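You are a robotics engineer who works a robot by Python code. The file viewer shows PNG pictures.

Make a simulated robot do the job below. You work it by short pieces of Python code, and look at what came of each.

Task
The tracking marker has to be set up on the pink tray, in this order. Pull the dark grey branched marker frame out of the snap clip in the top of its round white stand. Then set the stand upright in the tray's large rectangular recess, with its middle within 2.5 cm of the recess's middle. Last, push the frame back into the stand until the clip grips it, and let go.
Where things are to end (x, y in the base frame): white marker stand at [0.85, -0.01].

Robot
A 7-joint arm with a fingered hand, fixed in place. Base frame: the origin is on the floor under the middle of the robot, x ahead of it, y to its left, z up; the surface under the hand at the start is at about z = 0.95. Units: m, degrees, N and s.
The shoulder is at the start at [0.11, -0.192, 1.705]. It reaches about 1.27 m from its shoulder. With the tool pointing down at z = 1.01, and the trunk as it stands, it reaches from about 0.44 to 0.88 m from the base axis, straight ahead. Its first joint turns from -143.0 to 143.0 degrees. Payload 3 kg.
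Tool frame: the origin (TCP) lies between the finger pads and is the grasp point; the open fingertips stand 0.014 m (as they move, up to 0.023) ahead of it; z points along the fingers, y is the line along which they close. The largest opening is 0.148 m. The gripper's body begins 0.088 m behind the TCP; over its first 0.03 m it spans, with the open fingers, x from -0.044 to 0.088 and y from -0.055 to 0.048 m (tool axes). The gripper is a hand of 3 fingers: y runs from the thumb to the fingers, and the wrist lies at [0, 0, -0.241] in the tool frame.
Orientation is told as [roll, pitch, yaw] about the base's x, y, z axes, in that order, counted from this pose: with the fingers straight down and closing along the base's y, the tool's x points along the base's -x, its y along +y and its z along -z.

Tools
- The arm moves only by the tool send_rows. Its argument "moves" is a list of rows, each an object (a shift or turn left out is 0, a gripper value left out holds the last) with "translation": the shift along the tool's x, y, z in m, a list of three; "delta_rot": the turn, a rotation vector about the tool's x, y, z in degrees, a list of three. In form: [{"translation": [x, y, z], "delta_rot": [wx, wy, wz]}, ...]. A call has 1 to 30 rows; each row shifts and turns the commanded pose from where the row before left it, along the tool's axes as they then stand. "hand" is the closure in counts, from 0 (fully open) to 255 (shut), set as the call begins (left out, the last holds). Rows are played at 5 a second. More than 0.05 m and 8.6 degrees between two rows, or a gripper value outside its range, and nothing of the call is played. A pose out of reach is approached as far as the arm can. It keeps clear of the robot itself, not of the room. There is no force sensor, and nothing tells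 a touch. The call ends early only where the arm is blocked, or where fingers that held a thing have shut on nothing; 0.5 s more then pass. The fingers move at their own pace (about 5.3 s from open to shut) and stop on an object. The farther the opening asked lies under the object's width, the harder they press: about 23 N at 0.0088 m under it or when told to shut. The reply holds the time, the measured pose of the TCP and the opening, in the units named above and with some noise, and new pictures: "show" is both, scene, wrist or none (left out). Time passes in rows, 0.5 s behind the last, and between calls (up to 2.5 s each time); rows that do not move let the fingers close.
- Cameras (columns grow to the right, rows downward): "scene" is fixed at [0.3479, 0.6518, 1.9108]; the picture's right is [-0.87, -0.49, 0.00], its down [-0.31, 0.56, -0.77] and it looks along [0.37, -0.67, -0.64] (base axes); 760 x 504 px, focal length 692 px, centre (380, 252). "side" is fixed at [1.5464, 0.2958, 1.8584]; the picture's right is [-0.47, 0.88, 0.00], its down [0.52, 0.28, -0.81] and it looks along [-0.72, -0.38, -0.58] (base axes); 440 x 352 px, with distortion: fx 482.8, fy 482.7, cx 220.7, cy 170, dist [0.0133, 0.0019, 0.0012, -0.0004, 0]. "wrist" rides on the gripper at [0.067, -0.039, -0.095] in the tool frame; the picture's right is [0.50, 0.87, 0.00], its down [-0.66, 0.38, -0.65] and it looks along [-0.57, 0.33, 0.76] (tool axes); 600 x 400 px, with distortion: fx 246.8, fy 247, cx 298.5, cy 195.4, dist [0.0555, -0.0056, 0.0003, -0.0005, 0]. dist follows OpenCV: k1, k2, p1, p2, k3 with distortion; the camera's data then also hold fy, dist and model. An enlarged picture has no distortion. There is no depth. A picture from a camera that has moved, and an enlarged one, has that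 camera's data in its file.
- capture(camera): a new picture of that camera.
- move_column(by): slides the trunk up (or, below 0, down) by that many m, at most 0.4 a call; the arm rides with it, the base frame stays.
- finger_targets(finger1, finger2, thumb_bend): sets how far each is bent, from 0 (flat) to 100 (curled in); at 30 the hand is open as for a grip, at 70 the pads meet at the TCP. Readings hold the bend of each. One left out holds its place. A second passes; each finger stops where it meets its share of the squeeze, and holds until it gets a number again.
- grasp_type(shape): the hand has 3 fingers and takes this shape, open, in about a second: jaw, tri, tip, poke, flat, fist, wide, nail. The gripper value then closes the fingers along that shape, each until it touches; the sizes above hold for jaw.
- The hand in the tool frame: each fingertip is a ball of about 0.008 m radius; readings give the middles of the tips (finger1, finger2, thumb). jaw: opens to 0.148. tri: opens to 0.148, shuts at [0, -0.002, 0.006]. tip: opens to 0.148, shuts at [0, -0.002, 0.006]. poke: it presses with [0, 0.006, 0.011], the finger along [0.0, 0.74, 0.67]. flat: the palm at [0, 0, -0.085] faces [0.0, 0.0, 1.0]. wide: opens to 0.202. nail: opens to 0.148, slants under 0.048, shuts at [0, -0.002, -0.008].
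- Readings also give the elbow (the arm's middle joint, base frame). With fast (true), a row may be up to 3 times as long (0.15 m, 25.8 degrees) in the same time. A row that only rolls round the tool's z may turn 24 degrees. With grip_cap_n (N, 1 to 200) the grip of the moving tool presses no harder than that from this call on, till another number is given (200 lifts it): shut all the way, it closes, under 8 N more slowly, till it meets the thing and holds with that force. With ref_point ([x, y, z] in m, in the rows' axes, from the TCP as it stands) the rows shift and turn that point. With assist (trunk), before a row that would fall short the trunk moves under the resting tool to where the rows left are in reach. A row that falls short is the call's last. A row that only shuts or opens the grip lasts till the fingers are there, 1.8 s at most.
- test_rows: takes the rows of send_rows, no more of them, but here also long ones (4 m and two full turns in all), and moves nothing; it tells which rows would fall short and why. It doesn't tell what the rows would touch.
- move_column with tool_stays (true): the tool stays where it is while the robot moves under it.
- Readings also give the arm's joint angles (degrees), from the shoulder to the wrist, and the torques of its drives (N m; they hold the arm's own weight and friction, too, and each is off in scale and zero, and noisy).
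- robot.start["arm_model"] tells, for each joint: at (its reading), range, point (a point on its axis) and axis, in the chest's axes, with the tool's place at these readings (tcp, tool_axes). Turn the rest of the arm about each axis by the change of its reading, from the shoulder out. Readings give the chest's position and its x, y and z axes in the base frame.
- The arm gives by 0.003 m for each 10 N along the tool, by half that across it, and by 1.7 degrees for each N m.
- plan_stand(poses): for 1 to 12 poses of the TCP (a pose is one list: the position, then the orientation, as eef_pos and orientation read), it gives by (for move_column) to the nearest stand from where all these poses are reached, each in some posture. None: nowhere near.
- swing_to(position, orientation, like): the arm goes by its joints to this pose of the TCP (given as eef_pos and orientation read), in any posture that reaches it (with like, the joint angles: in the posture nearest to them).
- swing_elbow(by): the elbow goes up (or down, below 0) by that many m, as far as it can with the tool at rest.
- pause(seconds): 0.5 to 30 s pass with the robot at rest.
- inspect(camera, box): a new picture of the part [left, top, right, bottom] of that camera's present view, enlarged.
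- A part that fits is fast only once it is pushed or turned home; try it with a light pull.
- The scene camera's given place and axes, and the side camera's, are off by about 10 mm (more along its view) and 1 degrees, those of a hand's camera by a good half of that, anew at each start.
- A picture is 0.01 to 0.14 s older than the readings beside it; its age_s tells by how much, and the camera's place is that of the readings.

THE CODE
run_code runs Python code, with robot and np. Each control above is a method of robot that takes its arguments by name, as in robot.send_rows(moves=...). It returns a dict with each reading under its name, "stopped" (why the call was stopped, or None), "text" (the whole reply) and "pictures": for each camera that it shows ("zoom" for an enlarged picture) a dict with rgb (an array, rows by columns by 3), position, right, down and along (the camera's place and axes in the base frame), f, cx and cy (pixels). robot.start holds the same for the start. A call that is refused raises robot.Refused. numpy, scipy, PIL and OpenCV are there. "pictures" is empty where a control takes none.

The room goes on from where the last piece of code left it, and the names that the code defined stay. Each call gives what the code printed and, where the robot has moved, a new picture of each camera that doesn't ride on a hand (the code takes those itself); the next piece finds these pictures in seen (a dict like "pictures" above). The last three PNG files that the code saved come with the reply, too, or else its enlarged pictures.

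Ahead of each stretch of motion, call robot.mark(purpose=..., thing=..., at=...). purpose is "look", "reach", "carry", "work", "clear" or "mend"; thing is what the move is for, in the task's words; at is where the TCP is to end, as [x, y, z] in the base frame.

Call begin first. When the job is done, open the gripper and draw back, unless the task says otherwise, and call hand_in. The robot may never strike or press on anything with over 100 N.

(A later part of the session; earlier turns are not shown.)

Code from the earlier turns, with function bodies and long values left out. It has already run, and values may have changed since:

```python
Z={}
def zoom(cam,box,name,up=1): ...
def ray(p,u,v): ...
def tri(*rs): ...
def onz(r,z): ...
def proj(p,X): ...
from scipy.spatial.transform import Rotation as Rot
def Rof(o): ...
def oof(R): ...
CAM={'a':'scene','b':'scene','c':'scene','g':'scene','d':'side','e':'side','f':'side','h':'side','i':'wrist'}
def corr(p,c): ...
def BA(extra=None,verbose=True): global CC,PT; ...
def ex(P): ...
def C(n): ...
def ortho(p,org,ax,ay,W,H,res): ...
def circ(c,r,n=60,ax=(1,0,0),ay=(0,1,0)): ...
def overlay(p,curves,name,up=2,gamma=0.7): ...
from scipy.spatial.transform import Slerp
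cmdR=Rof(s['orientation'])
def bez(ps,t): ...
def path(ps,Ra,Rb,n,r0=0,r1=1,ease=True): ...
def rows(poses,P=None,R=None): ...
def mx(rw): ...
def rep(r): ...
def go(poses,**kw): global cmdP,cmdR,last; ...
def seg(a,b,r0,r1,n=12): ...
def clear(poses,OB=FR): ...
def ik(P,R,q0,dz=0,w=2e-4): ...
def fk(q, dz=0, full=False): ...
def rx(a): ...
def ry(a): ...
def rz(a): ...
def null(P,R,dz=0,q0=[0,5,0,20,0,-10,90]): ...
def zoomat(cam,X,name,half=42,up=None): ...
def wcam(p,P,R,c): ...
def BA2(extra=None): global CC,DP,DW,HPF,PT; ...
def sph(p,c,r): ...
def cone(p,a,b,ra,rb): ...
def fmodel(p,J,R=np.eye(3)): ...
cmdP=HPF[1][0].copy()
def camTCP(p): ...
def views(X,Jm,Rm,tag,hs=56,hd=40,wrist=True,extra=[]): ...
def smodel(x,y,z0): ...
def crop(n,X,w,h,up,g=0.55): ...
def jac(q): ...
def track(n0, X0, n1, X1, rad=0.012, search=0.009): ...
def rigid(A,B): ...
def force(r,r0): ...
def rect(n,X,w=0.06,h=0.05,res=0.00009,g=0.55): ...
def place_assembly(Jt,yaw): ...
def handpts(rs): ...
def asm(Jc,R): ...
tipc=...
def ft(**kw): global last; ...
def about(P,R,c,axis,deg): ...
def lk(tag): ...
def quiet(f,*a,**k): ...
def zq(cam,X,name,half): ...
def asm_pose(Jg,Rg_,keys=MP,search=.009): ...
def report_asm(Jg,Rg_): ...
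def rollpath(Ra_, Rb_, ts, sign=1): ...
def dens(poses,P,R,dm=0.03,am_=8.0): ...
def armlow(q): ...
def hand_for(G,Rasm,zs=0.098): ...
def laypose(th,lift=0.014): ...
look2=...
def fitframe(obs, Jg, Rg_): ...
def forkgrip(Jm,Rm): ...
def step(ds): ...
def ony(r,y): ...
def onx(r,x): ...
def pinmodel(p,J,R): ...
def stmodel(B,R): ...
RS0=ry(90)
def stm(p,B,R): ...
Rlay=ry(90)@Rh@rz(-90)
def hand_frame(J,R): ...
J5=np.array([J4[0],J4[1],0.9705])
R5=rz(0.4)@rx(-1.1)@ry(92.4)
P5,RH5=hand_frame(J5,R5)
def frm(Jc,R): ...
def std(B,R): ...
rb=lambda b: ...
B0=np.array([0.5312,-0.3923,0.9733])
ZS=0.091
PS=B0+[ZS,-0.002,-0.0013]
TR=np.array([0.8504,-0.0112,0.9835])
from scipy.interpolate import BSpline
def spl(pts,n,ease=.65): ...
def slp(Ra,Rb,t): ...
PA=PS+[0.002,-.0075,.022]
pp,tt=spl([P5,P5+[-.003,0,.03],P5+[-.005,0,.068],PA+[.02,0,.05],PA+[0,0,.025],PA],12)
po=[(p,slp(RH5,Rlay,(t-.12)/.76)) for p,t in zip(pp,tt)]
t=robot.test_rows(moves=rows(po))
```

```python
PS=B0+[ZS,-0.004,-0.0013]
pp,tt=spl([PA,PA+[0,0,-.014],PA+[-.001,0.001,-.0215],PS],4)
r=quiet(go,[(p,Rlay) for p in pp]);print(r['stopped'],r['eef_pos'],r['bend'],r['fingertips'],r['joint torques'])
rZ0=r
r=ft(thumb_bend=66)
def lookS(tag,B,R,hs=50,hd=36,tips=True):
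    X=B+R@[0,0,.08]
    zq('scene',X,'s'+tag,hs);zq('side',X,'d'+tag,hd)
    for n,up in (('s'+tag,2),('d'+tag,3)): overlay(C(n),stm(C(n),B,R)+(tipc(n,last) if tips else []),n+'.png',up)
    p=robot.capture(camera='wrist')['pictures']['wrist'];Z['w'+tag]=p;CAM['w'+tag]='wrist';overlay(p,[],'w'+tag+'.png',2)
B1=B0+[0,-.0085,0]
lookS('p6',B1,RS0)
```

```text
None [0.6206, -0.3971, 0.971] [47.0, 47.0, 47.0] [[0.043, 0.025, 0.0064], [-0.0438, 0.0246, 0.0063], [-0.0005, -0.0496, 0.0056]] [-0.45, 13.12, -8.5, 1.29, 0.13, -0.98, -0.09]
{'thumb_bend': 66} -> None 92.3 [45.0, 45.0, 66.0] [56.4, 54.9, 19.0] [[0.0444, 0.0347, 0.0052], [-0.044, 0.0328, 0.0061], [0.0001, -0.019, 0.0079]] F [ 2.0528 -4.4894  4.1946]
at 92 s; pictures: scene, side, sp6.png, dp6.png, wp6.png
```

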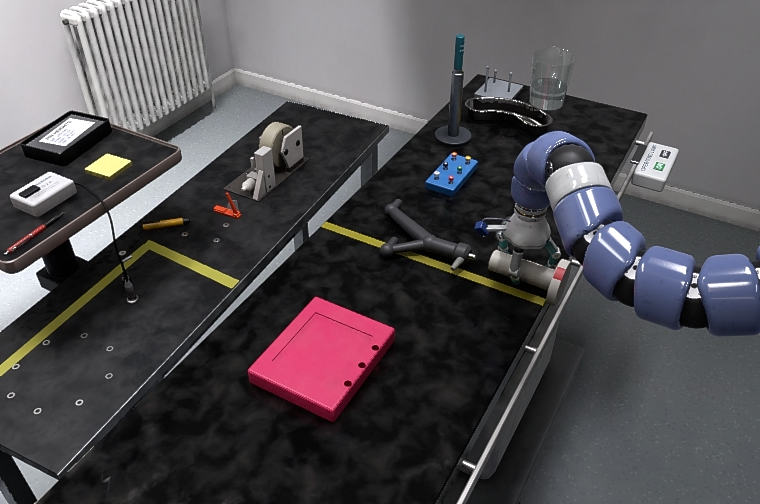

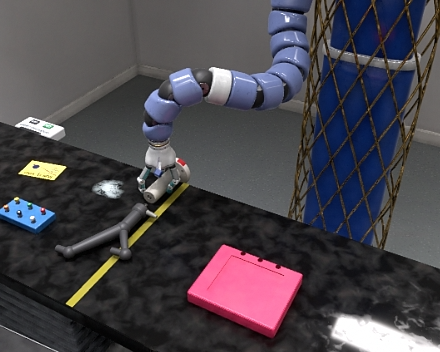

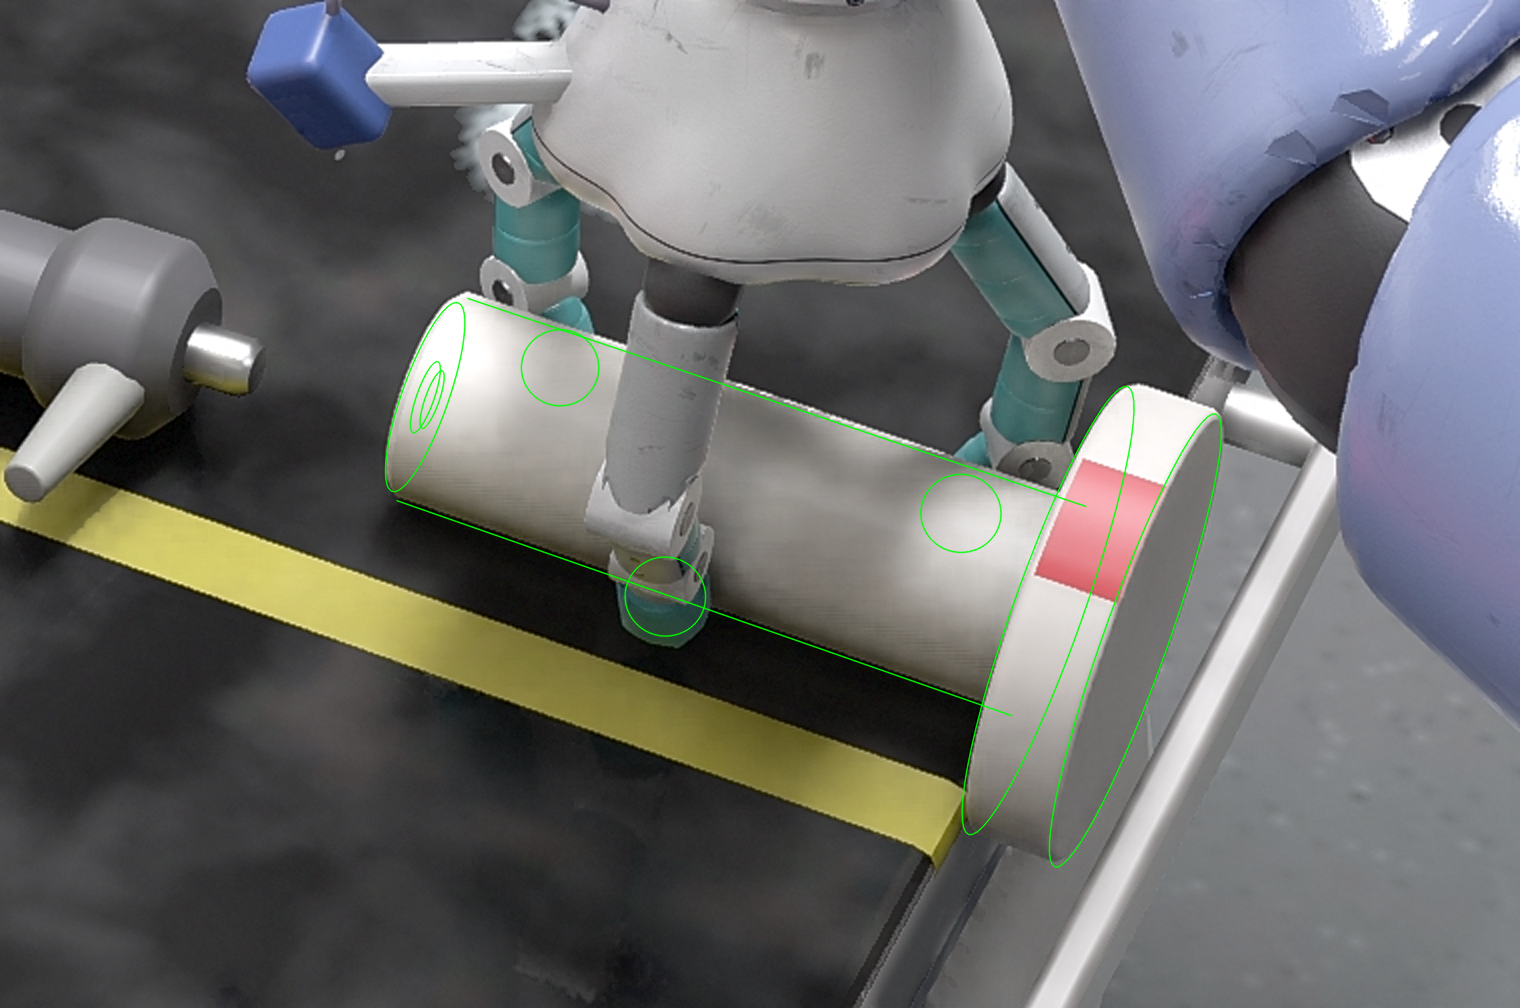

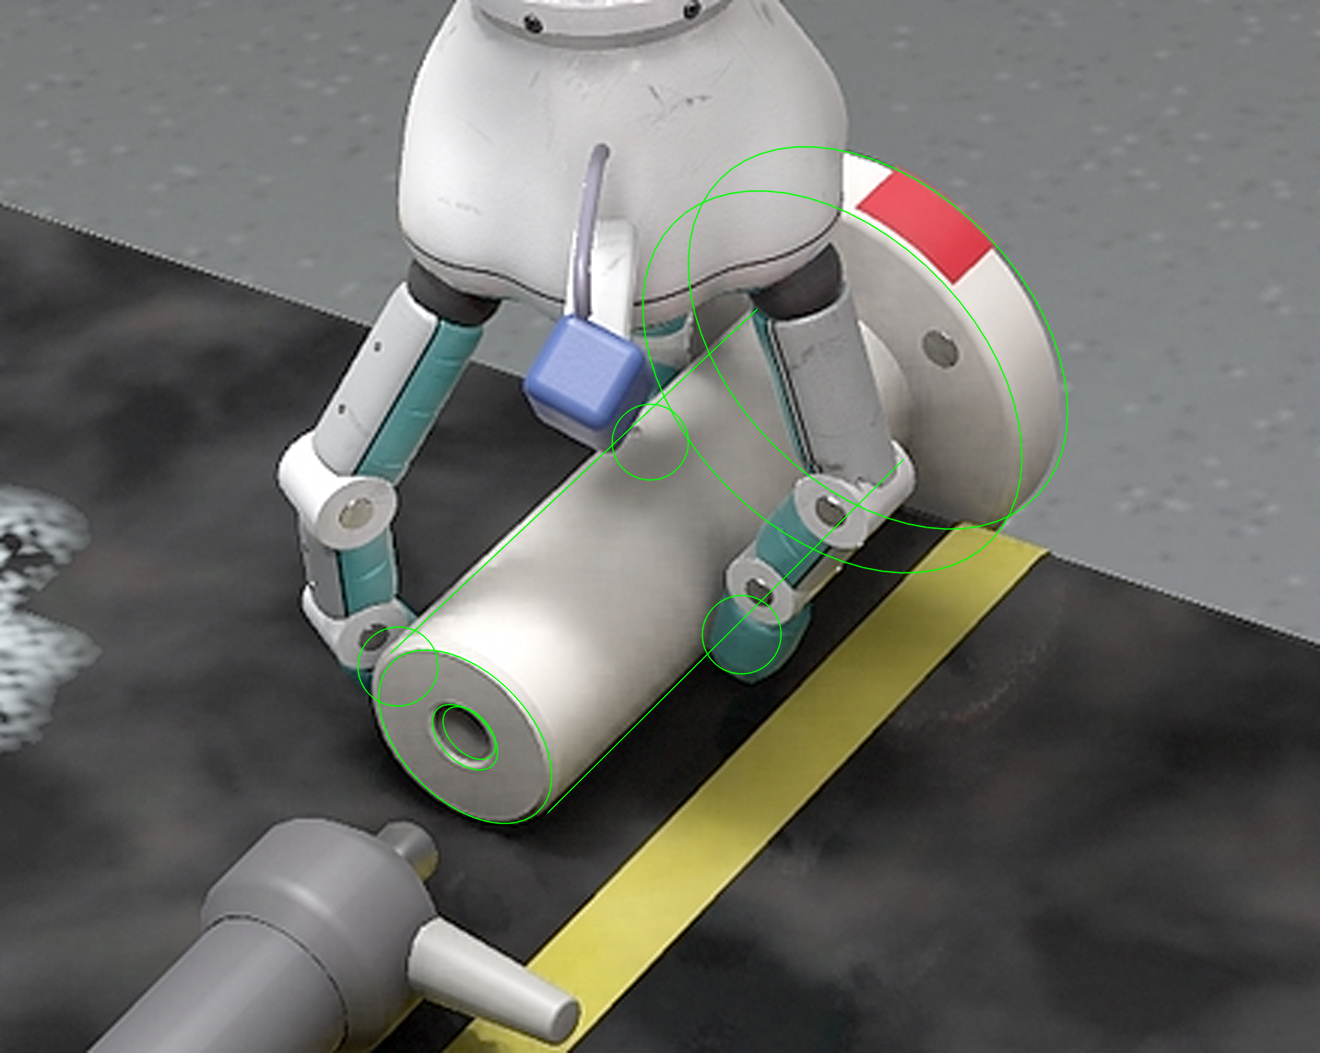

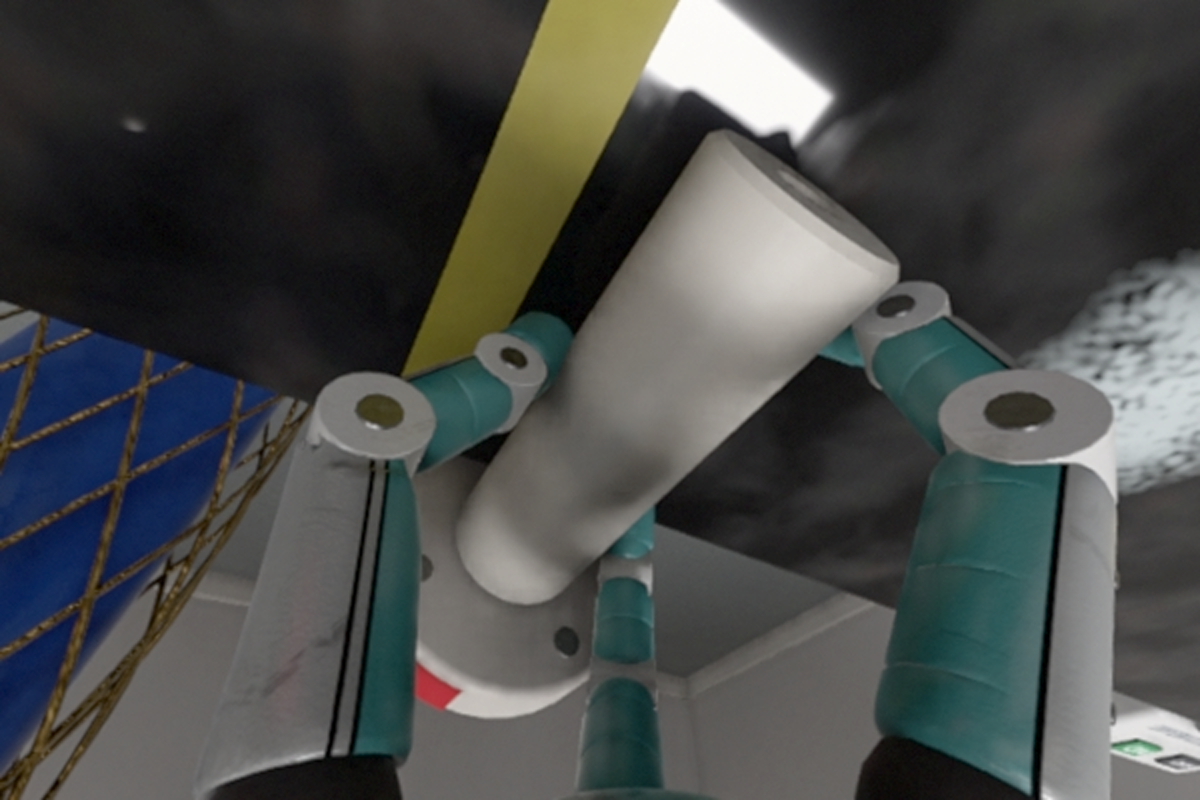

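```python
B1=B0+[0,-.0093,0]
relB=cmdR.T@(B1-cmdP);relBR=cmdR.T@RS0
robot.mark(purpose='carry',thing='white marker stand',at=[float(a) for a in TR+[0,0,ZS]])
r=go([(PS+[-.0005,0,.003],Rlay),(PS+[-.001,0,.008],Rlay),(PS+[-.001,0,.014],Rlay),(PS+[-.001,0,.018],Rlay)])
print(force(r,rZ0))
lookS('p7',cmdP+cmdR@relB,cmdR@relBR)
```

```text
stopped None
clock 93.7
eef_pos [0.6201, -0.3964, 0.9907]
orientation [-0.2, 0.2, 180.0]
finger_gap 0.0533
bend [44.0, 44.0, 66.0]
fingertips [[0.045, 0.0351, 0.0051], [-0.0441, 0.0345, 0.0063], [0.0, -0.0174, 0.0065]]
joint angles [41.2, 5.2, -30.5, 25.5, -64.3, -37.0, 37.7]
joint torques [-0.95, 18.24, -9.0, 2.72, -0.15, 0.7, -0.06]
err mm [-1.1 -0.1  0.7] deg [ 0.2    -0.2     0.0003]
[ 2.6003 -1.8456  6.4299]
at 94 s; pictures: scene, side, sp7.png, dp7.png, wp7.png
```

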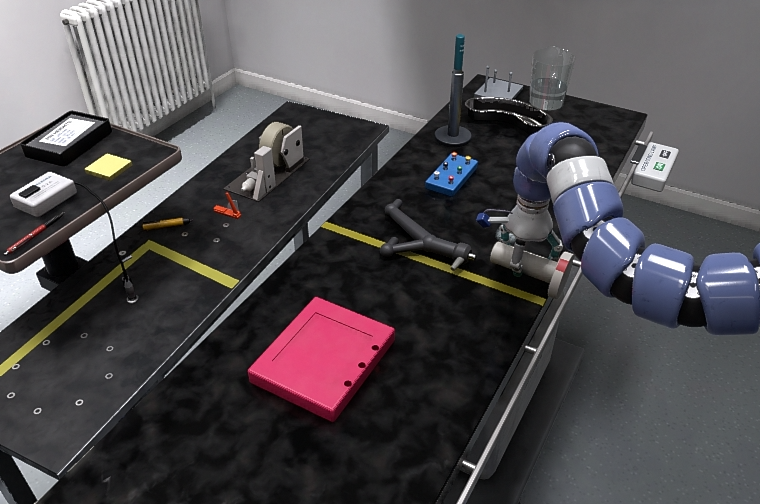

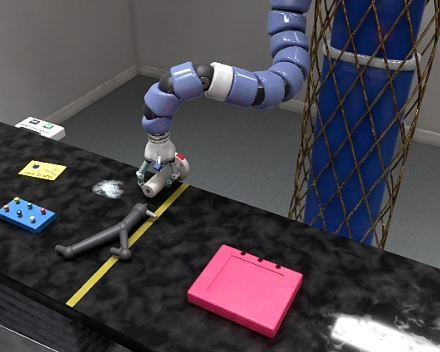

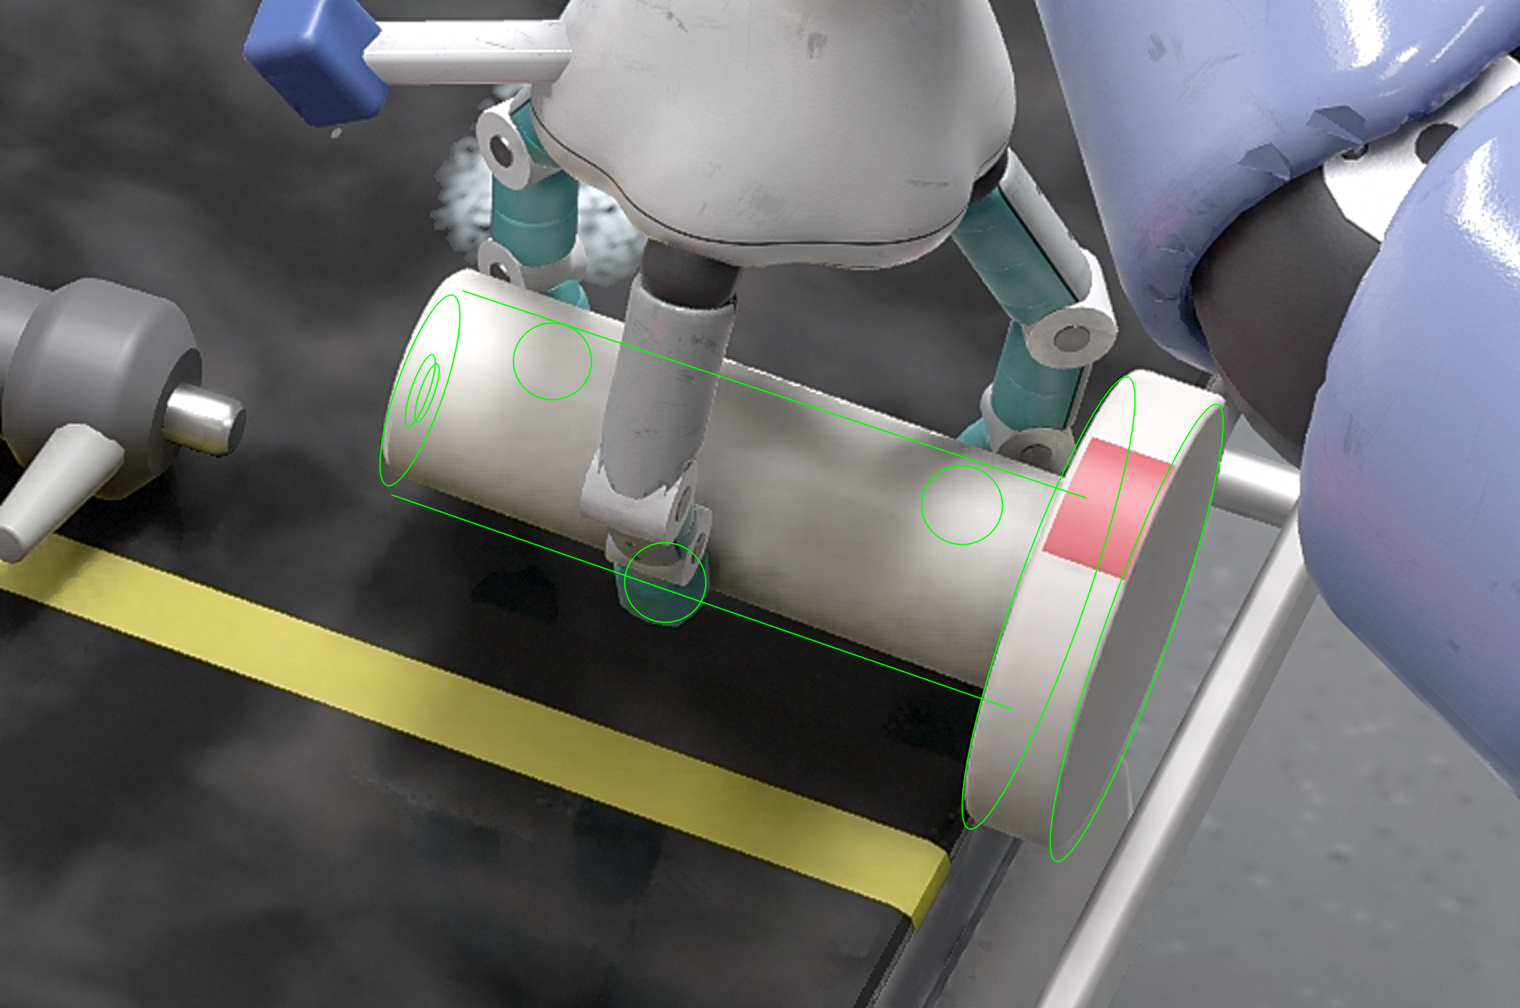

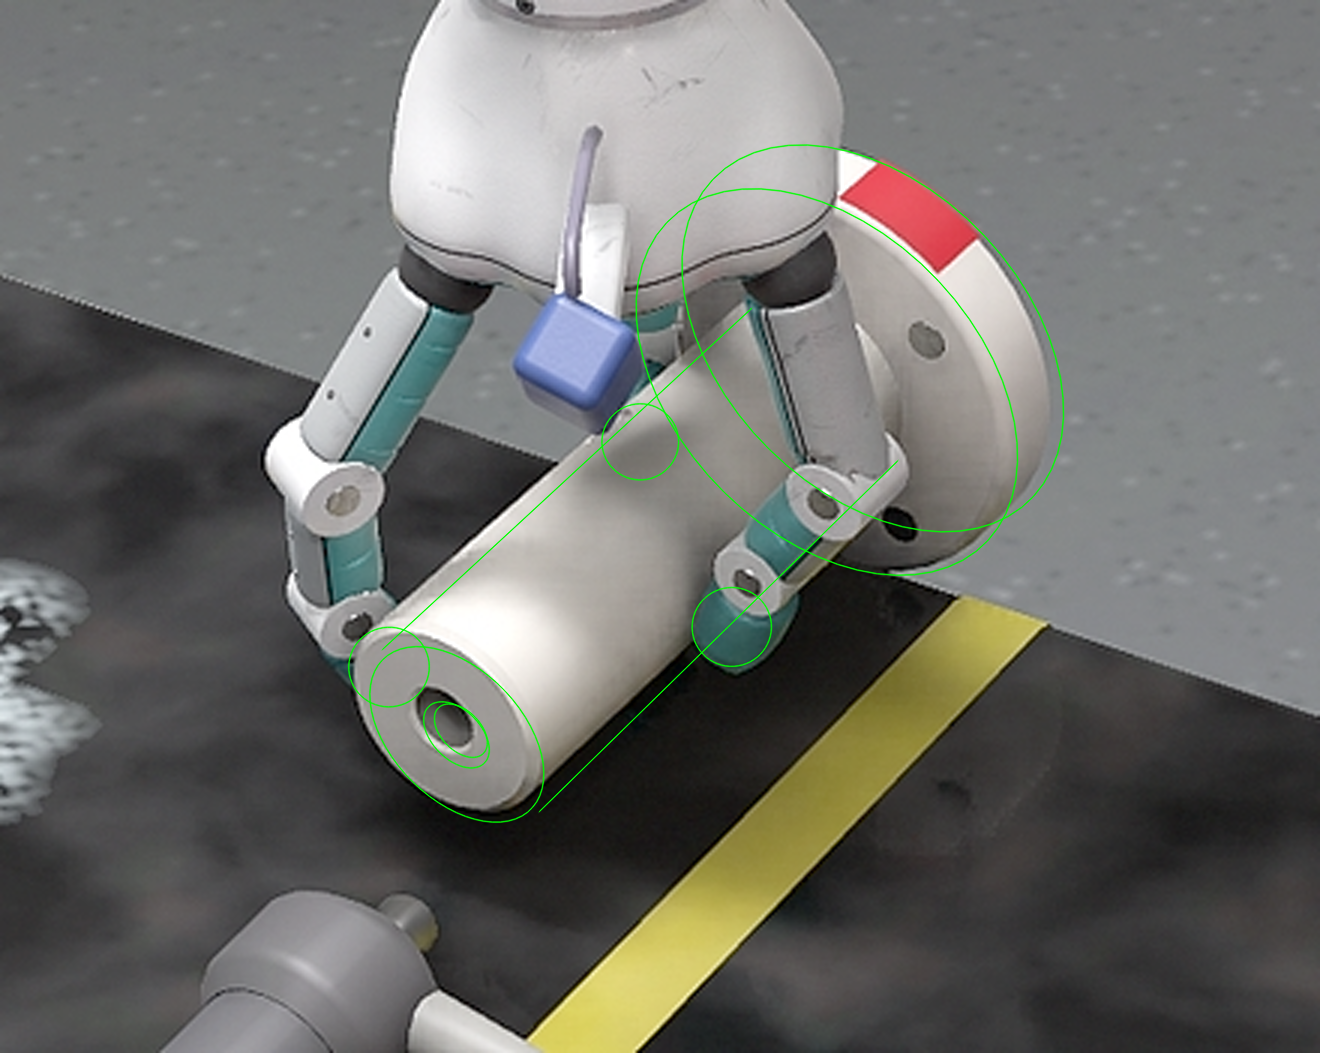

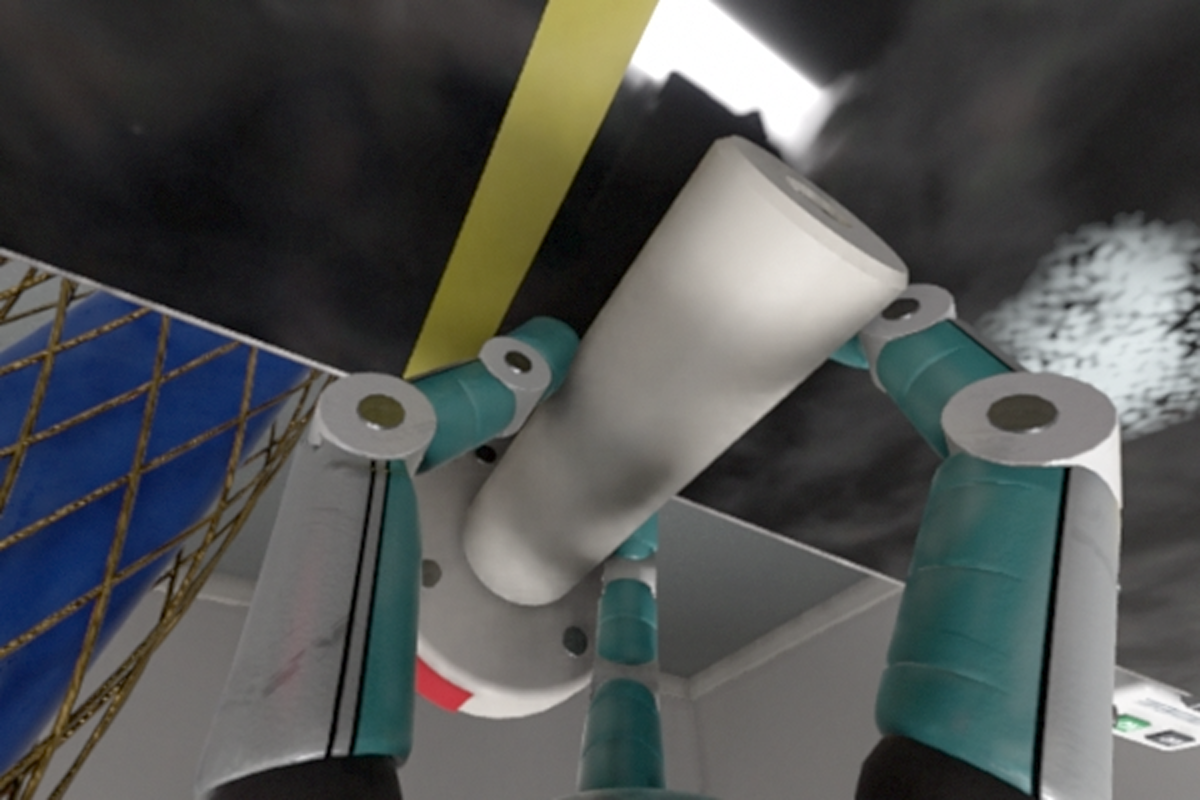

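```python
Bn=cmdP+cmdR@relB+[0,-.002,.0005];Rn=ry(89.3)
relB=cmdR.T@(Bn-cmdP);relBR=cmdR.T@Rn;print(relB)
def hand_stand(B,R):
    Rh_=R@relBR.T;return B-Rh_@relB,Rh_
psi=8
PT,RT=hand_stand(TR,rz(psi))
PT1=PT+[0,0,.016]
pp,tt=spl([cmdP,cmdP+[0,0,.04],[0.66,-0.38,1.085],[0.75,-0.26,1.13],PT+[-.012,-.04,.055],PT+[0,0,.04],PT1],28,ease=.75)
sm=lambda t:(lambda x:0.4*x+0.6*x*x*(3-2*x))(float(np.clip(t,0,1)))
po=[(p,slp(cmdR,RT,sm((i+1-3)/18))) for i,p in enumerate(pp)]
OF=frm(J5,R5)
def cl_obj(po,fn,OB): 
    out=[]
    for p,R in po:
        A=fn(p,R);out.append(round(float((np.linalg.norm(A[:,None,:3]-OB[None,:,:3],axis=2)-A[:,3:4]-OB[None,:,3]).min()),3))
    return out
fs=lambda p,R:std(p+R@relB,R@relBR)
print(mx(rows(po)));print('frame',cl_obj(po,fs,OF))
print('low',[(round(float((fs(p,R)[:,2]-fs(p,R)[:,3]).min()-.951),3),round(float(fs(p,R)[30:,0].max()+.005),3)) for p,R in po])
t=robot.test_rows(moves=rows(po));print(t['text'][:200])
```

```text
[-0.091   0.0073 -0.0018]
(np.float64(0.026632321865452734), np.float64(6.451394379395446))
frame [0.031, 0.035, 0.04, 0.049, 0.057, 0.066, 0.077, 0.089, 0.094, 0.084, 0.08, 0.071, 0.069, 0.077, 0.091, 0.109, 0.129, 0.151, 0.173, 0.187, 0.201, 0.216, 0.23, 0.242, 0.252, 0.258, 0.259, 0.259]
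low [(-0.001, 0.551), (0.009, 0.552), (0.02, 0.554), (0.03, 0.56), (0.04, 0.57), (0.048, 0.584), (0.055, 0.601), (0.06, 0.62), (0.064, 0.64), (0.066, 0.662), (0.068, 0.685), (0.07, 0.708), (0.071, 0.731), (0.073, 0.753), (0.075, 0.774), (0.077, 0.794), (0.079, 0.813), (0.081, 0.83), (0.083, 0.845), (0.084, 0.859), (0.085, 0.87), (0.083, 0.878), (0.081, 0.884), (0.077, 0.89), (0.072, 0.894), (0.063, 0.897), (0.055, 0.898), (0.048, 0.898)]
every row is in reach
fingertips at the last pose, as now bent (base frame): [[0.86, -0.037, 1.134], [0.86, -0.037, 1.046], [0.855, 0.015, 1.09]]
at 94 s; pictures: scene, side
```

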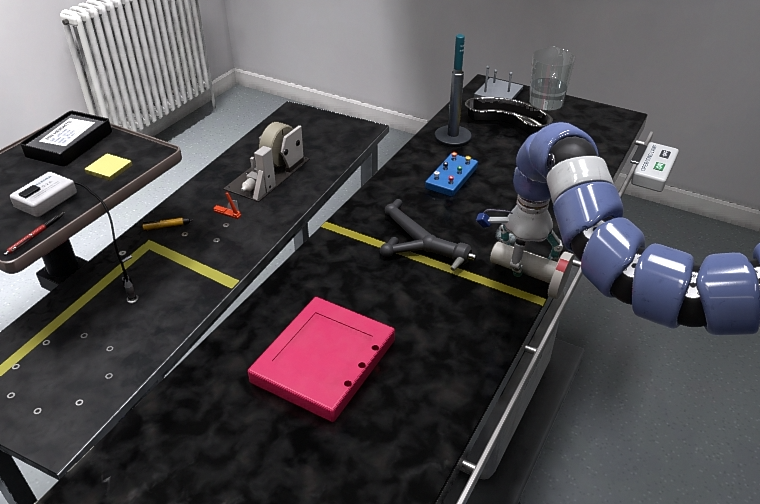

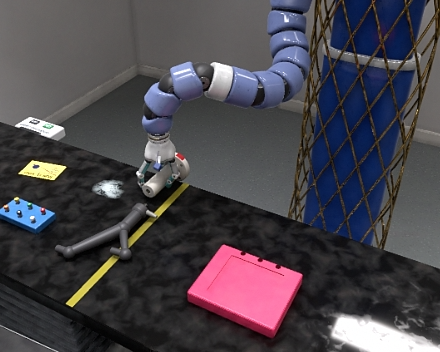

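```python
robot.mark(purpose='carry',thing='white marker stand',at=[float(a) for a in PT])
r=go(po)
lookS('p8',cmdP+cmdR@relB,cmdR@relBR,hs=76,hd=62)
```

```text
stopped None
clock 99.9
eef_pos [0.8496, -0.0025, 1.0899]
orientation [1.1, 89.1, -170.6]
finger_gap 0.053
bend [44.0, 44.0, 66.0]
fingertips [[0.043, 0.0362, 0.0059], [-0.0439, 0.0367, 0.0059], [0.0003, -0.0174, 0.0056]]
joint angles [-1.8, 1.9, -12.4, 21.0, 46.5, -1.4, 18.8]
joint torques [0.65, 20.78, -6.64, 12.84, 0.05, 2.11, -0.1]
err mm [-2.6673  1.0658 -0.5712] deg [-0.0454  0.1954  0.3001]
at 100 s; pictures: scene, side, sp8.png, dp8.png, wp8.png
```

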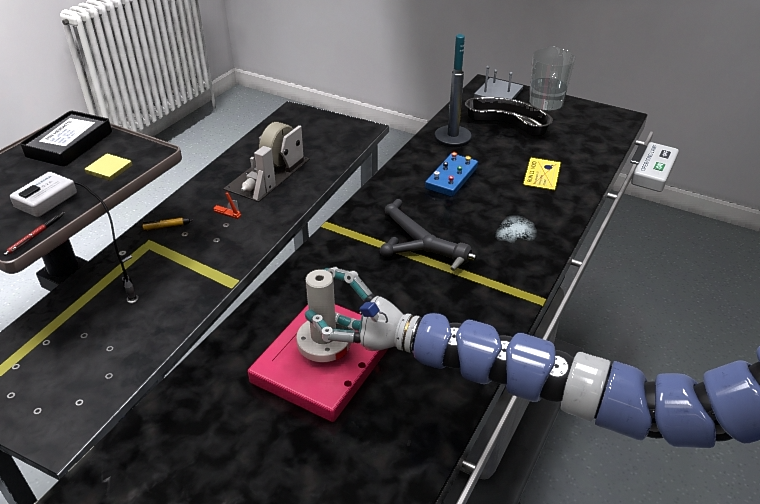

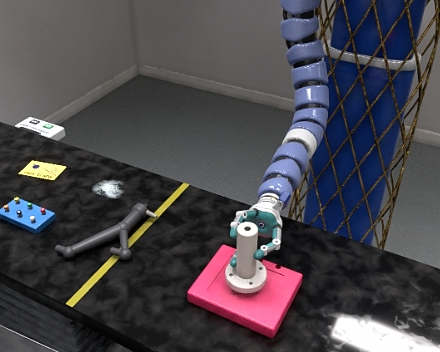

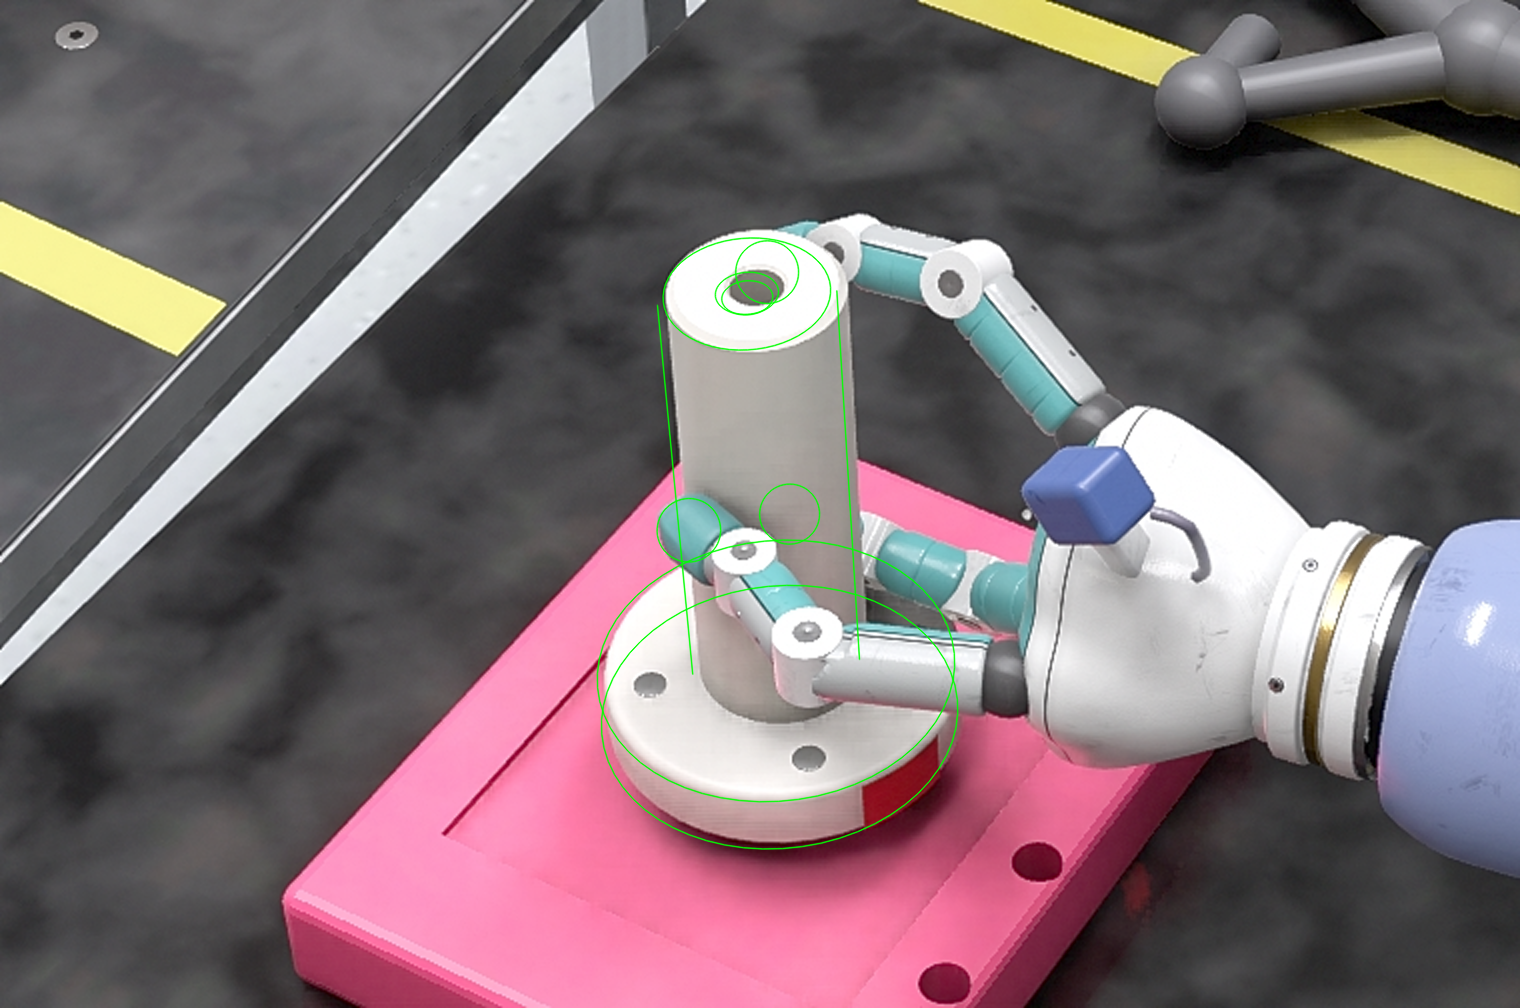

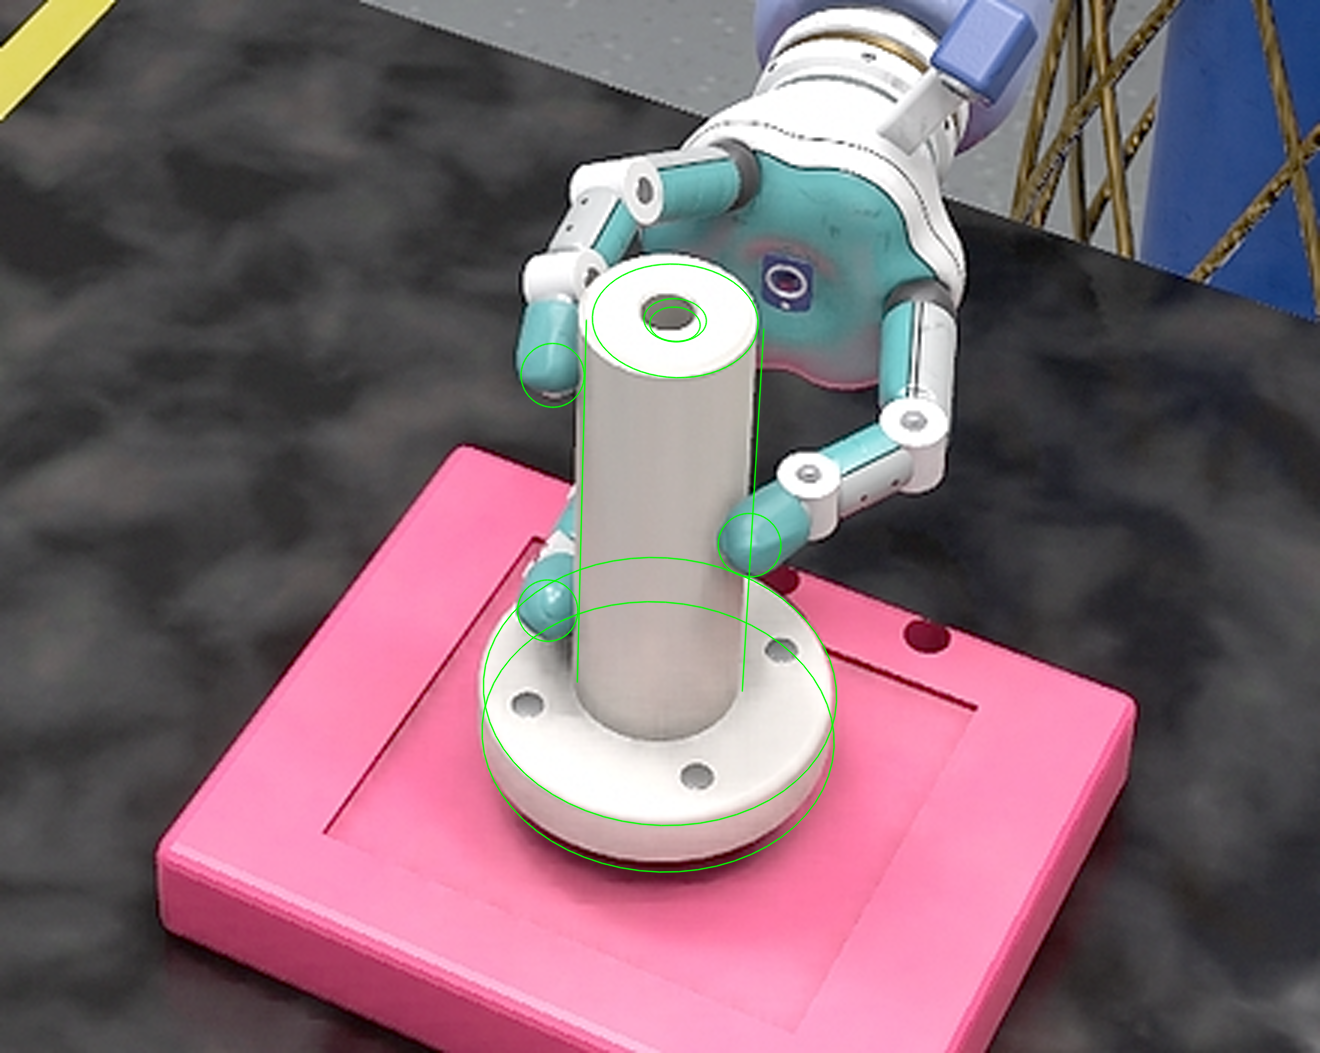

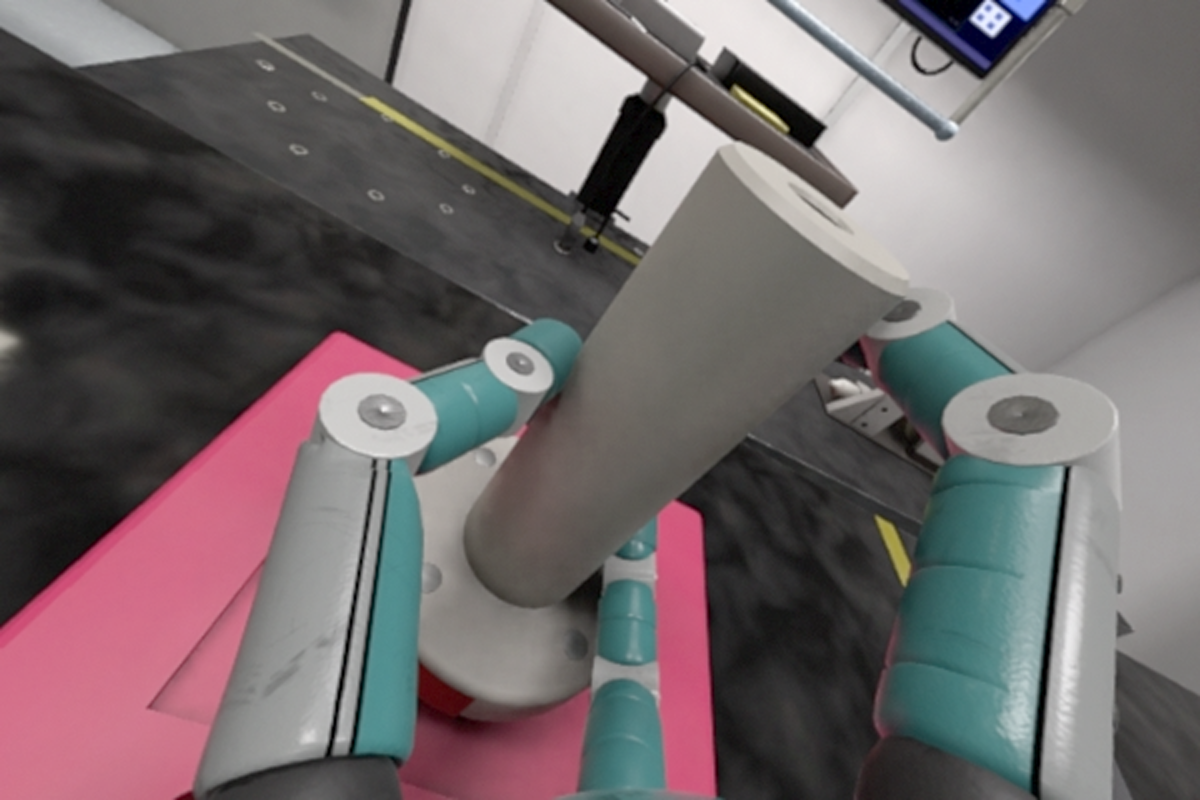

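```python
rT0=last
PT2=PT+[.0015,0,-.0005]
r=go([(PT2+[-.0007,0,.010],RT),(PT2+[0,0,.005],RT),(PT2+[0,0,.0015],RT),(PT2,RT)])
print(force(r,rT0))
lookS('p9',TR+[0,-.001,0],np.eye(3),hs=62,hd=52,tips=False)
```

```text
stopped None
clock 100.9
eef_pos [0.8506, -0.0043, 1.0729]
orientation [1.1, 89.0, -170.5]
finger_gap 0.053
bend [44.0, 44.0, 66.0]
fingertips [[0.043, 0.0362, 0.0059], [-0.0439, 0.0367, 0.0059], [0.0003, -0.0174, 0.0056]]
joint angles [-5.6, 2.4, -9.1, 20.3, 50.0, 0.0, 21.8]
joint torques [-0.53, 21.3, -4.04, 13.07, 0.06, 2.25, -0.05]
err mm [-3.1673 -0.7342 -1.0712] deg [-0.0618  0.294   0.4001]
[ 0.6948  0.0016 -0.0299]
at 101 s; pictures: scene, side, sp9.png, dp9.png, wp9.png
```

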